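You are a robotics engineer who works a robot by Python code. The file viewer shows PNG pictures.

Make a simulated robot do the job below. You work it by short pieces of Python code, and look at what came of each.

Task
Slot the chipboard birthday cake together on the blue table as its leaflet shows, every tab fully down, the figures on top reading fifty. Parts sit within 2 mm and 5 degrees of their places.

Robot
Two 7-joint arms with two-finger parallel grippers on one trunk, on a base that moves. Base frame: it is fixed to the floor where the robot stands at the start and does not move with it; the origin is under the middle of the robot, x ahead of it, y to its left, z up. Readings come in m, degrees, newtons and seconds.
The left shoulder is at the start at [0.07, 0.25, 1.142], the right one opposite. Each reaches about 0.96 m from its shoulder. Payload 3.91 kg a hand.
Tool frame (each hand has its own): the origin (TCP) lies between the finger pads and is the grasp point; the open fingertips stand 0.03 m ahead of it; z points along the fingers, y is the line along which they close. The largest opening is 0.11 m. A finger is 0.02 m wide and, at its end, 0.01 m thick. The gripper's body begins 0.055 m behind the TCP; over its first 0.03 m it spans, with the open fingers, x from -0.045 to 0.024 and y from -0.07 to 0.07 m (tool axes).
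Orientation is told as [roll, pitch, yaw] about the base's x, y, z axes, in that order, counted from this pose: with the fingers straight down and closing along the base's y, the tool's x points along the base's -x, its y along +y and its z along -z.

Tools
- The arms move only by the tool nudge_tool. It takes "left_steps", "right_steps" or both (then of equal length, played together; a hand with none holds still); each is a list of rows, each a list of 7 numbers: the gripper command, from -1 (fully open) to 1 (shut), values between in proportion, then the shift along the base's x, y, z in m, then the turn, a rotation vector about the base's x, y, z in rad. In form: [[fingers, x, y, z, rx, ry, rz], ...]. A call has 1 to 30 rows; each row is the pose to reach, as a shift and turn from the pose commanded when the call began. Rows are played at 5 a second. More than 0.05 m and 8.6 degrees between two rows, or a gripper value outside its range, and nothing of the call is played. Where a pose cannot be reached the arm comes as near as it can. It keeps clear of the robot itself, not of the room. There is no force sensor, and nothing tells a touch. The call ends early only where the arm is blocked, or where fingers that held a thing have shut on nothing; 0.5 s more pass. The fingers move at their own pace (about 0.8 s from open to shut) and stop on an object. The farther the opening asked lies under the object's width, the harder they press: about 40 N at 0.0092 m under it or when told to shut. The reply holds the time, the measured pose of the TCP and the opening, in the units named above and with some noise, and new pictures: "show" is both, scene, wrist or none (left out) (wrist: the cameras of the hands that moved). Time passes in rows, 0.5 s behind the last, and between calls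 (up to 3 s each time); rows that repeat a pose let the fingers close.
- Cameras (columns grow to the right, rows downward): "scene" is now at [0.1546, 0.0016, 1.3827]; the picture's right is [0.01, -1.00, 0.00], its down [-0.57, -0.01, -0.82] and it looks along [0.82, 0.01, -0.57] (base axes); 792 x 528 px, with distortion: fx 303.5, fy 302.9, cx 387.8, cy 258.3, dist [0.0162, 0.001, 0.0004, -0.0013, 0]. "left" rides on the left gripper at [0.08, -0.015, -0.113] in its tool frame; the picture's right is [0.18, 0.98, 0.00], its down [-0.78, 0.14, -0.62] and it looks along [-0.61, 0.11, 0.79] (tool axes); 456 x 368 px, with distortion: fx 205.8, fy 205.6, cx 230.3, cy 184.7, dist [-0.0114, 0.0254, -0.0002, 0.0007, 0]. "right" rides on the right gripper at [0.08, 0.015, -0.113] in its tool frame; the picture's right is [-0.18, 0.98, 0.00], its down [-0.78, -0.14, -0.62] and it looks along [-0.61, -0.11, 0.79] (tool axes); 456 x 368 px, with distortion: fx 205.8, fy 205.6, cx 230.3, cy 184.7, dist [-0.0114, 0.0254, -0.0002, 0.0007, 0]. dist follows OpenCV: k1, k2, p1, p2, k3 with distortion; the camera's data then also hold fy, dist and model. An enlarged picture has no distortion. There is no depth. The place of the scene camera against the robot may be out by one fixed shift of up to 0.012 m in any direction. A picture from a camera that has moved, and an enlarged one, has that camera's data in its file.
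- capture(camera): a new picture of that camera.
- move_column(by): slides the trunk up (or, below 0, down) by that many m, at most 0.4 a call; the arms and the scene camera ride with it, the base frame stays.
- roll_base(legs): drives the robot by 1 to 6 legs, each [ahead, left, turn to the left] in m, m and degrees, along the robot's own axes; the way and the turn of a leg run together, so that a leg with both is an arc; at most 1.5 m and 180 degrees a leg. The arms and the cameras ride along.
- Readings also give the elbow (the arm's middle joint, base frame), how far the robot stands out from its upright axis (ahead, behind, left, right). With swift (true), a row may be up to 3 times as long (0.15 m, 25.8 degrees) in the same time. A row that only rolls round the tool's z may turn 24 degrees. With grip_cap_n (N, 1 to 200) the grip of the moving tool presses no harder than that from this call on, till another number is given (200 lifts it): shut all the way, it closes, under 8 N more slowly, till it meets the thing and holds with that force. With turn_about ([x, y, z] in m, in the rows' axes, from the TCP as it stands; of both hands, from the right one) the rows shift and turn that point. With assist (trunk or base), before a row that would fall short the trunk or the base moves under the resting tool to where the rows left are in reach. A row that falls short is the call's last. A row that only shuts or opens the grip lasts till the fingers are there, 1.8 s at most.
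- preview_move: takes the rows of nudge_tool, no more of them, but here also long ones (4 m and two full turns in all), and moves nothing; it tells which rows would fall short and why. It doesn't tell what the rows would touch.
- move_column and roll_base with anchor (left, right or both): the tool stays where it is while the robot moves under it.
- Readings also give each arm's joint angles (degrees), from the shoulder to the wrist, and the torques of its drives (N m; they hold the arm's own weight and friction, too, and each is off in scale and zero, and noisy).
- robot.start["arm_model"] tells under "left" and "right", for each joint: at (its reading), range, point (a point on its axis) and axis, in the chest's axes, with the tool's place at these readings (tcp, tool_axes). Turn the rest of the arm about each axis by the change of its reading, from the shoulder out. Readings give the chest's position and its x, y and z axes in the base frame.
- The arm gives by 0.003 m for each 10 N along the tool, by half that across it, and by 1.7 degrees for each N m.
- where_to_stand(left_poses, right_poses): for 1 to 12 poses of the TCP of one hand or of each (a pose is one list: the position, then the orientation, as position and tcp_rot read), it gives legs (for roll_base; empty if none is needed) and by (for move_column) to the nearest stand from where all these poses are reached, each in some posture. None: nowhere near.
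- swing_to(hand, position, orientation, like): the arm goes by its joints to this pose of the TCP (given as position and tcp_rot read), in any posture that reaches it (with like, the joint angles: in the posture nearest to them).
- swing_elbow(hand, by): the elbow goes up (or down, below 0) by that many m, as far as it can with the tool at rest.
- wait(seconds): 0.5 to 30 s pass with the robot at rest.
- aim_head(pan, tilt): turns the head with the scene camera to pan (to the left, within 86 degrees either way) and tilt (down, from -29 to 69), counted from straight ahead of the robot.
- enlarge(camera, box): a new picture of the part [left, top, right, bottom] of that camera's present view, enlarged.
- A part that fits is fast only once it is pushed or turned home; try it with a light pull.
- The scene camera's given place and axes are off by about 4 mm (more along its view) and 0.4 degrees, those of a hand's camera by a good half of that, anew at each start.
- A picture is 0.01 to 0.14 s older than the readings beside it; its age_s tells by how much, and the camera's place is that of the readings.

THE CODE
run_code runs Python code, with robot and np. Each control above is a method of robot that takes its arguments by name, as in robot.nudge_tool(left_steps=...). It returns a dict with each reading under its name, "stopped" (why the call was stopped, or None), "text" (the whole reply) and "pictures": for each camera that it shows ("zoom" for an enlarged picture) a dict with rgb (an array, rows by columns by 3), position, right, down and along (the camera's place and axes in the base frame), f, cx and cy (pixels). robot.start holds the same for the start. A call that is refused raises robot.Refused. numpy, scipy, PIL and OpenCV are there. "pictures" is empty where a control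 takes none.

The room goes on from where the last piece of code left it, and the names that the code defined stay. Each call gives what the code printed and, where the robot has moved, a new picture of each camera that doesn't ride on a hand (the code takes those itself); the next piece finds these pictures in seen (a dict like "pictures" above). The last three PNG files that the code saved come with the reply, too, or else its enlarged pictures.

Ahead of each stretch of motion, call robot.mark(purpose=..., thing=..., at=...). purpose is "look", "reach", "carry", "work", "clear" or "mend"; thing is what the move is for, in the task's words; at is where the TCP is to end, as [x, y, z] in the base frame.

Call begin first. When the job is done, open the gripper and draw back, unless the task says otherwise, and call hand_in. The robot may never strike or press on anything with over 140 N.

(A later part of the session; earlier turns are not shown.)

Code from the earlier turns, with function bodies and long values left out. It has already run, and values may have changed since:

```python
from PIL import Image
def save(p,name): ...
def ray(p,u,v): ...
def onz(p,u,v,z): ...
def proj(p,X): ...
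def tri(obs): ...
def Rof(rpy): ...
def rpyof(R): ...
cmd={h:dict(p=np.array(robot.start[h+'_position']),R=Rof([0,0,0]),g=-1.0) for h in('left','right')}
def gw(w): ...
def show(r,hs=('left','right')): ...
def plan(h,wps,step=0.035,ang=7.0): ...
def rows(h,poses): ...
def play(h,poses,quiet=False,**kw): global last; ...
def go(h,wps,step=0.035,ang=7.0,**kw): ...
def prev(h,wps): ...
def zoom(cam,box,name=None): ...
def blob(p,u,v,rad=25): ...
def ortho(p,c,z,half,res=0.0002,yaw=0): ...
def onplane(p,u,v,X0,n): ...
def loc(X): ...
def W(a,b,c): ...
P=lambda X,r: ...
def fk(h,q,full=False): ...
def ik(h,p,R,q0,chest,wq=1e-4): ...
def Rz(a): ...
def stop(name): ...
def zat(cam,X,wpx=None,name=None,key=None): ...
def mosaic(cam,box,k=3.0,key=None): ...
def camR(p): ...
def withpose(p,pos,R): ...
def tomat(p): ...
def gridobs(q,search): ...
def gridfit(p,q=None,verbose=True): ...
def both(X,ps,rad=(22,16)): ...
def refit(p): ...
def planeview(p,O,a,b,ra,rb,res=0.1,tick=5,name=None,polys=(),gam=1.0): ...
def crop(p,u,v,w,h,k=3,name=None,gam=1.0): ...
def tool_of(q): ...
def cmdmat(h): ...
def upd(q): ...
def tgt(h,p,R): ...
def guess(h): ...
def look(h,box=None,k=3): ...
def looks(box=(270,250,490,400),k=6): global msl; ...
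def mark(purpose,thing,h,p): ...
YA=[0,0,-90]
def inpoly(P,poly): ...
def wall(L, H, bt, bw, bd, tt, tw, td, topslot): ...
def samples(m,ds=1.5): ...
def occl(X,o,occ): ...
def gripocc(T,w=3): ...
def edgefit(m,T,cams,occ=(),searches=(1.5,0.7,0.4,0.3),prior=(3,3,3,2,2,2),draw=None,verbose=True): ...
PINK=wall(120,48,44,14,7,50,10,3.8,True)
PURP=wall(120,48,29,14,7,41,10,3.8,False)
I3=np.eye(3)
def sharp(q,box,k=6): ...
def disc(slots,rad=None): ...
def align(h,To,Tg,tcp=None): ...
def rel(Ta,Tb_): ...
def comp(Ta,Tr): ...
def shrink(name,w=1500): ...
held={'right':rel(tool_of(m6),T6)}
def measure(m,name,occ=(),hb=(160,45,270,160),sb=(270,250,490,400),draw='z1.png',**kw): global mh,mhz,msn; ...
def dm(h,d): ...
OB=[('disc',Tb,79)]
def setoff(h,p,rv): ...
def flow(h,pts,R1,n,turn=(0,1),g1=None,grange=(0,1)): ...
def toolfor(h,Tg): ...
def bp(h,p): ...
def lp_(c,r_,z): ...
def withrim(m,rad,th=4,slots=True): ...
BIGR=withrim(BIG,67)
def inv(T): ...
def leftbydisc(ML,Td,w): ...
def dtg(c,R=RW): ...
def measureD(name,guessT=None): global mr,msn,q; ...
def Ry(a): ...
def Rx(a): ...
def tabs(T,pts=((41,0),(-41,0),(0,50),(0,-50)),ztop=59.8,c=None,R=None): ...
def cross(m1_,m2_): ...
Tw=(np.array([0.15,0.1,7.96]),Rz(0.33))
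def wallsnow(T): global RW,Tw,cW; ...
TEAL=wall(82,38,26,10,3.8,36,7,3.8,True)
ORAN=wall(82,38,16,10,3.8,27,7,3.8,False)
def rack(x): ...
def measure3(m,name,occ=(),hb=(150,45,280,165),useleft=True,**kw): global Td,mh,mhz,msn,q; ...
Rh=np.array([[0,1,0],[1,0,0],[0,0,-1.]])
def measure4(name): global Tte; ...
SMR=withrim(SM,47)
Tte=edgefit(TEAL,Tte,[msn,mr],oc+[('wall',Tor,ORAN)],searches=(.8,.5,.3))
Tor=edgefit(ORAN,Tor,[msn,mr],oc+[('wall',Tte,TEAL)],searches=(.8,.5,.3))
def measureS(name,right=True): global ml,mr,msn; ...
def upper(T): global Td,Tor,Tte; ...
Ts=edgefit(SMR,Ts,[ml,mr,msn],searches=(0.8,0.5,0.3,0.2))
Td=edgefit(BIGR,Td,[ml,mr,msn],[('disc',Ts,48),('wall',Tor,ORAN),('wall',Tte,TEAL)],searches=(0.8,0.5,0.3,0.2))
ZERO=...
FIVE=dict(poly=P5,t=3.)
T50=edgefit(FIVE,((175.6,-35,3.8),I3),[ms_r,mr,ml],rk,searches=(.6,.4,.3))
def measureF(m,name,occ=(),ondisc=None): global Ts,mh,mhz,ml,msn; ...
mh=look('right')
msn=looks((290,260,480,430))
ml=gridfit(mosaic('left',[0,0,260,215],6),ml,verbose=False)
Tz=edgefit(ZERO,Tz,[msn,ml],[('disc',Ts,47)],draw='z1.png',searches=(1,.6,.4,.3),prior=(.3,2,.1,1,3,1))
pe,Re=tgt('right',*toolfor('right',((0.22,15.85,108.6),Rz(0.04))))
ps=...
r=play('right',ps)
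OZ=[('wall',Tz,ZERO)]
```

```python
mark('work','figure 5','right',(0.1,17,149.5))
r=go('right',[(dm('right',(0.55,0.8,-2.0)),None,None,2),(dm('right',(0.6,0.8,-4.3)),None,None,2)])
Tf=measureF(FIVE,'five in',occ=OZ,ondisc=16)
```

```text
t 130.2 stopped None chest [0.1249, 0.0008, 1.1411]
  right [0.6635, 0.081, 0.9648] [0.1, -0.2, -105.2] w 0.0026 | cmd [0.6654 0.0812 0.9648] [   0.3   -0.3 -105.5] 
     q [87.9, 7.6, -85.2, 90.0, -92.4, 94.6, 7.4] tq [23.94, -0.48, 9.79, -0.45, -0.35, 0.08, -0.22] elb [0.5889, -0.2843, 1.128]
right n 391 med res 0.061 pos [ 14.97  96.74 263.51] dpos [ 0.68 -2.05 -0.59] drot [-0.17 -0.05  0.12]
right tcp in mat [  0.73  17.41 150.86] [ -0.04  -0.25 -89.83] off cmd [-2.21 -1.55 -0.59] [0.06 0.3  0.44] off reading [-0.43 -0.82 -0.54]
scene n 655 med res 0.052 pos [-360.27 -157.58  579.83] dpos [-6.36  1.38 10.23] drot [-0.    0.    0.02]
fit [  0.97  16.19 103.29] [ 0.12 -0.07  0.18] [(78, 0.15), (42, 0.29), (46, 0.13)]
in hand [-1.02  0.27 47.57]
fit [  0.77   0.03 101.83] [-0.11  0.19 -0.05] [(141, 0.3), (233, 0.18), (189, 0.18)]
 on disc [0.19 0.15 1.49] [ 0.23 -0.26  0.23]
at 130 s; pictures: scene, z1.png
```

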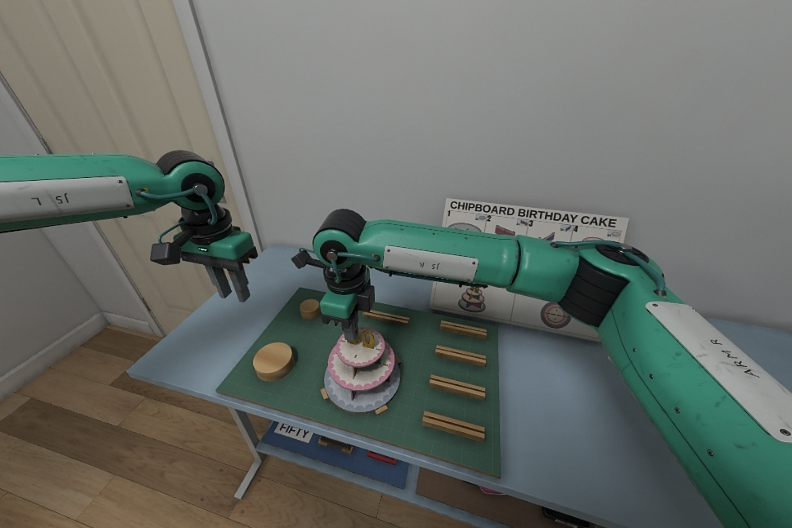

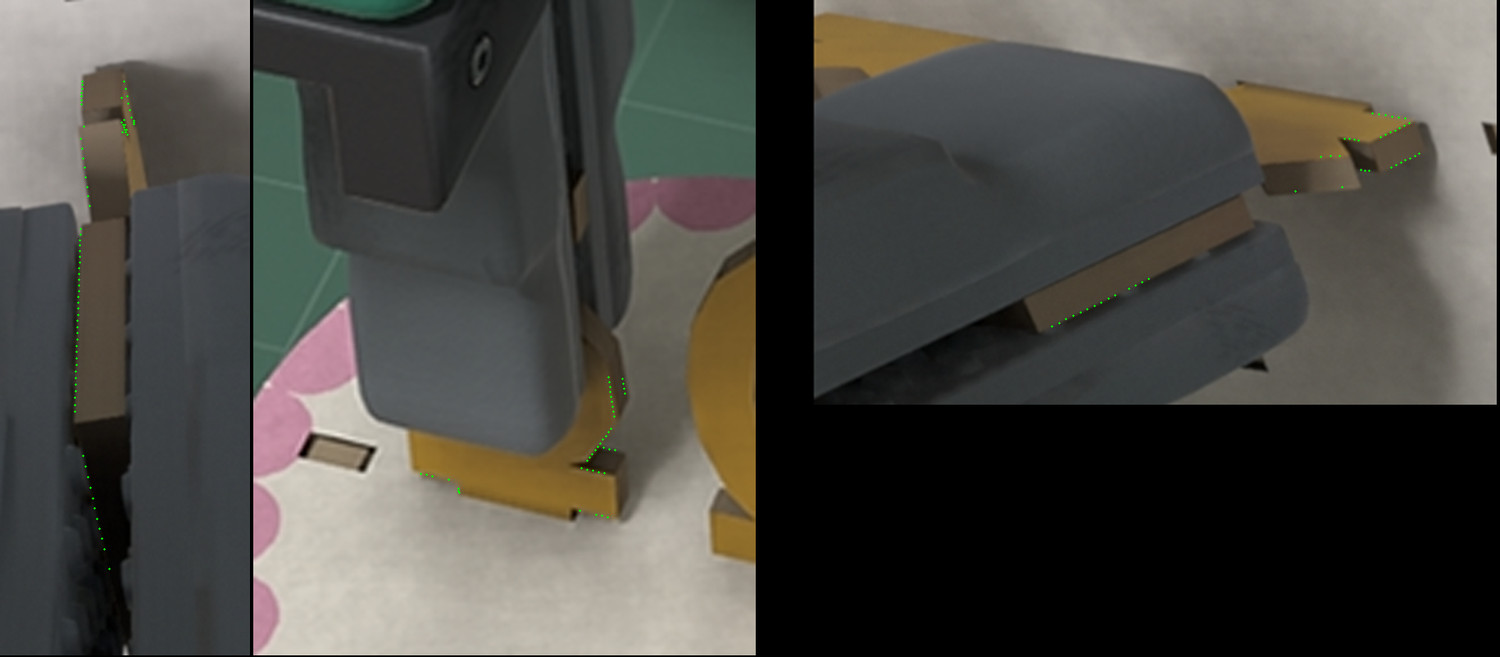

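```python
r=go('right',[(dm('right',(-0.4,-0.2,-5.8)),None,None,3),(None,None,None,1),(dm('right',(-0.5,-0.2,-1.8)),None,None,2)])
Tf=measureF(FIVE,'five home',occ=OZ,ondisc=16)
```

```text
t 131.6 stopped None chest [0.1246, 0.0023, 1.1426]
  right [0.6621, 0.082, 0.9607] [0.2, -0.2, -105.2] w 0.0026 | cmd [0.6649 0.0812 0.963 ] [   0.3   -0.3 -105.5] 
     q [87.8, 7.6, -85.4, 90.1, -92.6, 94.5, 7.6] tq [24.1, -0.7, 8.59, -0.57, -0.45, 0.22, -0.06] elb [0.5897, -0.284, 1.1265]
right n 391 med res 0.062 pos [ 14.49  96.83 261.82] dpos [ 0.44 -3.24  0.22] drot [-0.13 -0.1   0.09]
right tcp in mat [  0.61  17.52 149.12] [  0.15  -0.24 -89.84] off cmd [-1.83 -1.24 -0.53] [0.06 0.12 0.44] off reading [ 1.06 -1.31  1.82]
scene n 656 med res 0.052 pos [-360.48 -157.68  579.84] dpos [-6.5   1.41 10.24] drot [-0.    0.    0.03]
fit [  1.    16.26 101.52] [ 0.18 -0.27  0.19] [(75, 0.19), (28, 0.24), (52, 0.11)]
in hand [-1.06  0.27 47.6 ]
fit [  0.73   0.16 101.64] [-0.13  0.08 -0.39] [(141, 0.27), (228, 0.16), (189, 0.22)]
 on disc [ 0.16  0.11 -0.09] [ 0.3  -0.35  0.58]
at 132 s; pictures: scene, z1.png
```

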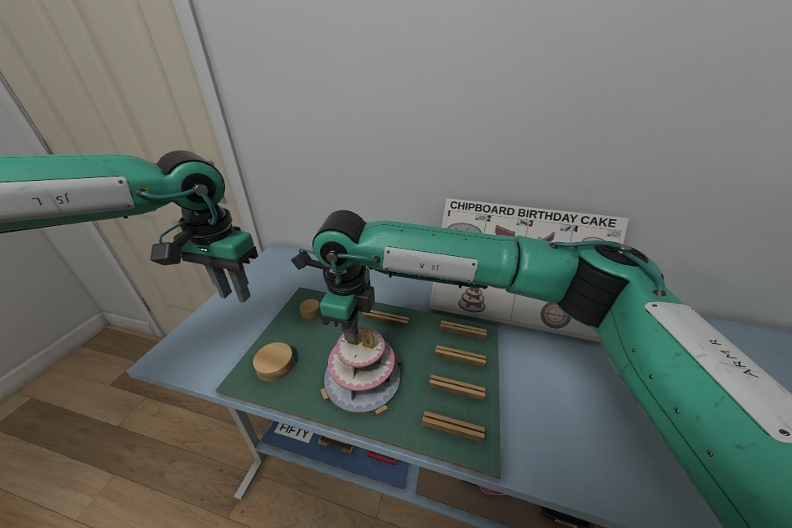

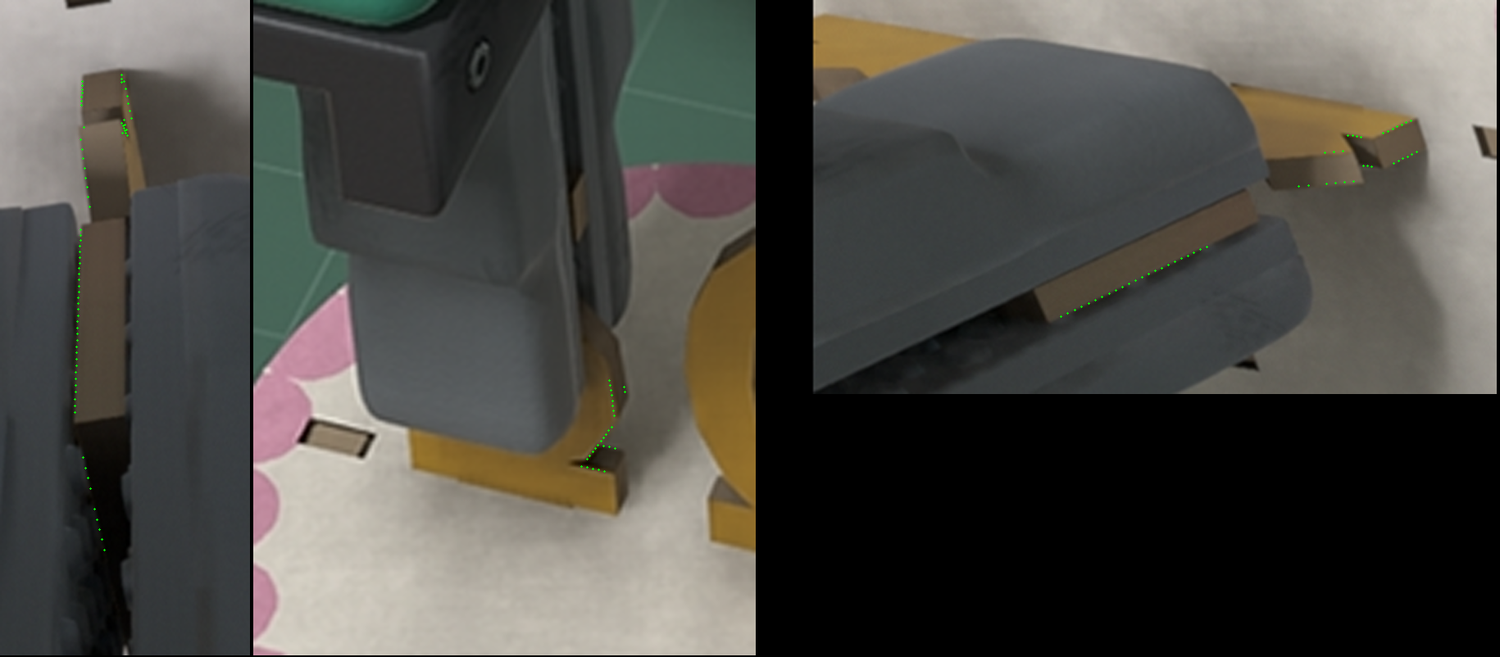

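```python
mark('clear','figure 5','right',(-20,-190,240))
r=go('right',[(None,None,gw(0.02),1),(dm('right',(0,0,12)),None,None,1),(dm('right',(0,0,50)),None,gw(0.035),2)],quiet=True)
r=play('right',flow('right',[bp('right',(0,-15,225)),bp('right',(-20,-190,240))],cmd['right']['R'],8,g1=gw(0.08)))
stop('end'); msn=looks((270,260,480,440)); ml=gridfit(mosaic('left',[0,0,260,215],6),ml)
cs=[msn,ml]
print('5'); Tf=edgefit(FIVE,Tf,cs,[('disc',Ts,47),('wall',Tz,ZERO)],searches=(1,.6,.4,.3),prior=(1,2,.5,1,3,1))
print('0'); Tz=edgefit(ZERO,Tz,cs,[('disc',Ts,47),('wall',Tf,FIVE)],searches=(1,.6,.4,.3),prior=(1,2,.5,1,3,1))
of=[('wall',Tz,ZERO),('wall',Tf,FIVE)]
print('small'); Ts=edgefit(SMR,Ts,cs,of,searches=(.8,.5,.3))
print('large'); Td=edgefit(BIGR,Td,cs,of+[('disc',Ts,48),('wall',Tor,ORAN),('wall',Tte,TEAL)],searches=(.8,.5,.3))
for nm,m_,T_,oc in [('orange',ORAN,Tor,[('disc',Ts,48),('disc',Td,67)]),('teal',TEAL,Tte,[('disc',Ts,48),('disc',Td,67)]),('purple',PURP,(Tw[0],Rz(90)),[('disc',Td,68)]+OB),('pink',PINK,(Tw[0],I3),[('disc',Td,68)]+OB)]:
    print(nm); edgefit(m_,T_,cs,oc,searches=(.8,.5,.3),prior=(2,2,.5,.3,.3,1))
zoom('scene',[285,315,441,419],'z1.png'); save(ml,'z2.png'); shrink('z2.png',1000)
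```

```text
t 135.3 stopped None chest [0.1239, 0.0006, 1.1407]
  right [0.5881, -0.1138, 1.0535] [0.2, -0.4, -105.1] w 0.0803 | cmd [ 0.5906 -0.1137  1.0539] [   0.3   -0.3 -105.5] 
     q [93.9, 36.2, -77.6, 118.5, -80.5, 101.7, 8.7] tq [21.21, -0.47, 8.05, -2.08, -0.2, 0.2, 0.11] elb [0.5233, -0.4737, 1.1705]
scene n 847 med res 0.047 pos [-360.29 -159.16  579.29] dpos [-6.45  0.82  9.99] drot [ 0.02 -0.01  0.04]
left n 688 med res 0.052 pos [-112.25  213.36  344.17] dpos [ 1.8   3.01 -0.43] drot [-0.1   0.22 -0.07]
5
fit [  0.74  16.16 101.85] [ 0.05  0.19 -0.04] [(291, 0.13), (290, 0.18)]
0
fit [  0.26 -15.82 101.91] [ 0.05  0.29 -0.38] [(209, 0.11), (113, 0.21)]
small
fit [  0.55   0.05 101.73] [-0.11  0.02 -0.39] [(263, 0.12), (245, 0.15)]
large
fit [ 0.17 -0.16 59.71] [-0.08  0.05 -0.02] [(180, 0.11), (181, 0.16)]
orange
fit [-0.61 -0.2  60.16] [ 0.14  0.11 90.13] [(56, 0.14), (21, 0.05)]
teal
fit [-0.04 -0.89 60.13] [ 0.12  0.48 -0.16] [(18, 0.3), (12, 0.21)]
purple
fit [ 0.12 -0.13  7.96] [ 0.04 -0.03 89.99] [(43, 0.06), (22, 0.05)]
pink
fit [-0.04 -0.07  7.99] [0.01 0.16 0.2 ] [(18, 0.31), (54, 0.09)]
at 135 s; pictures: scene, z1.png, z2.png
```

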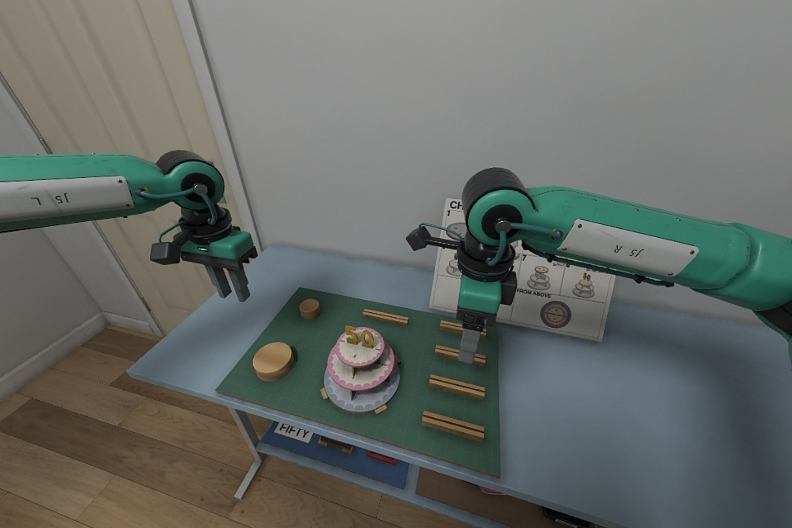

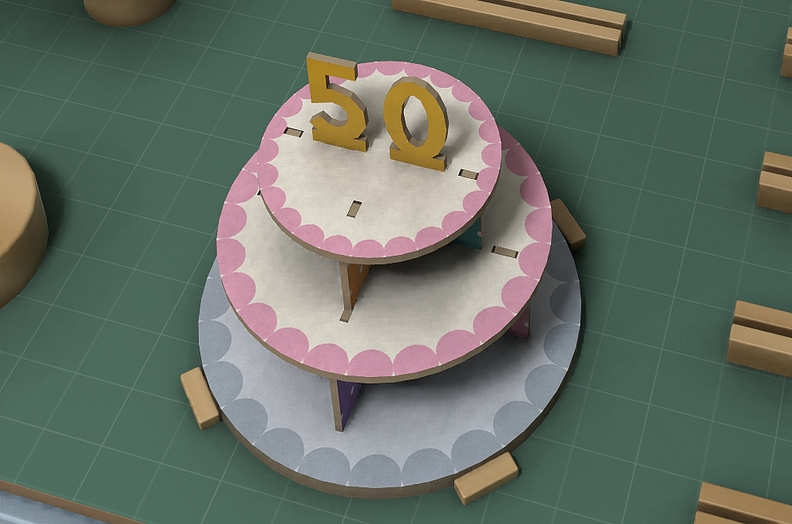

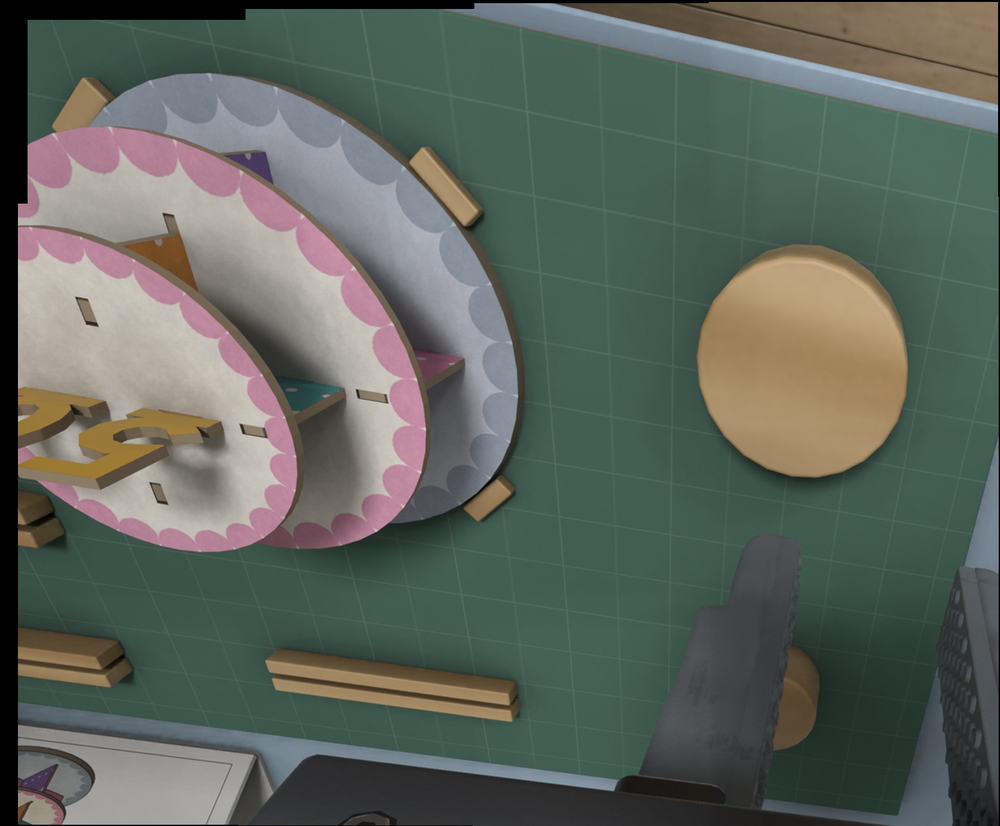

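Request:
hand_in()

```text
Handed in.
```

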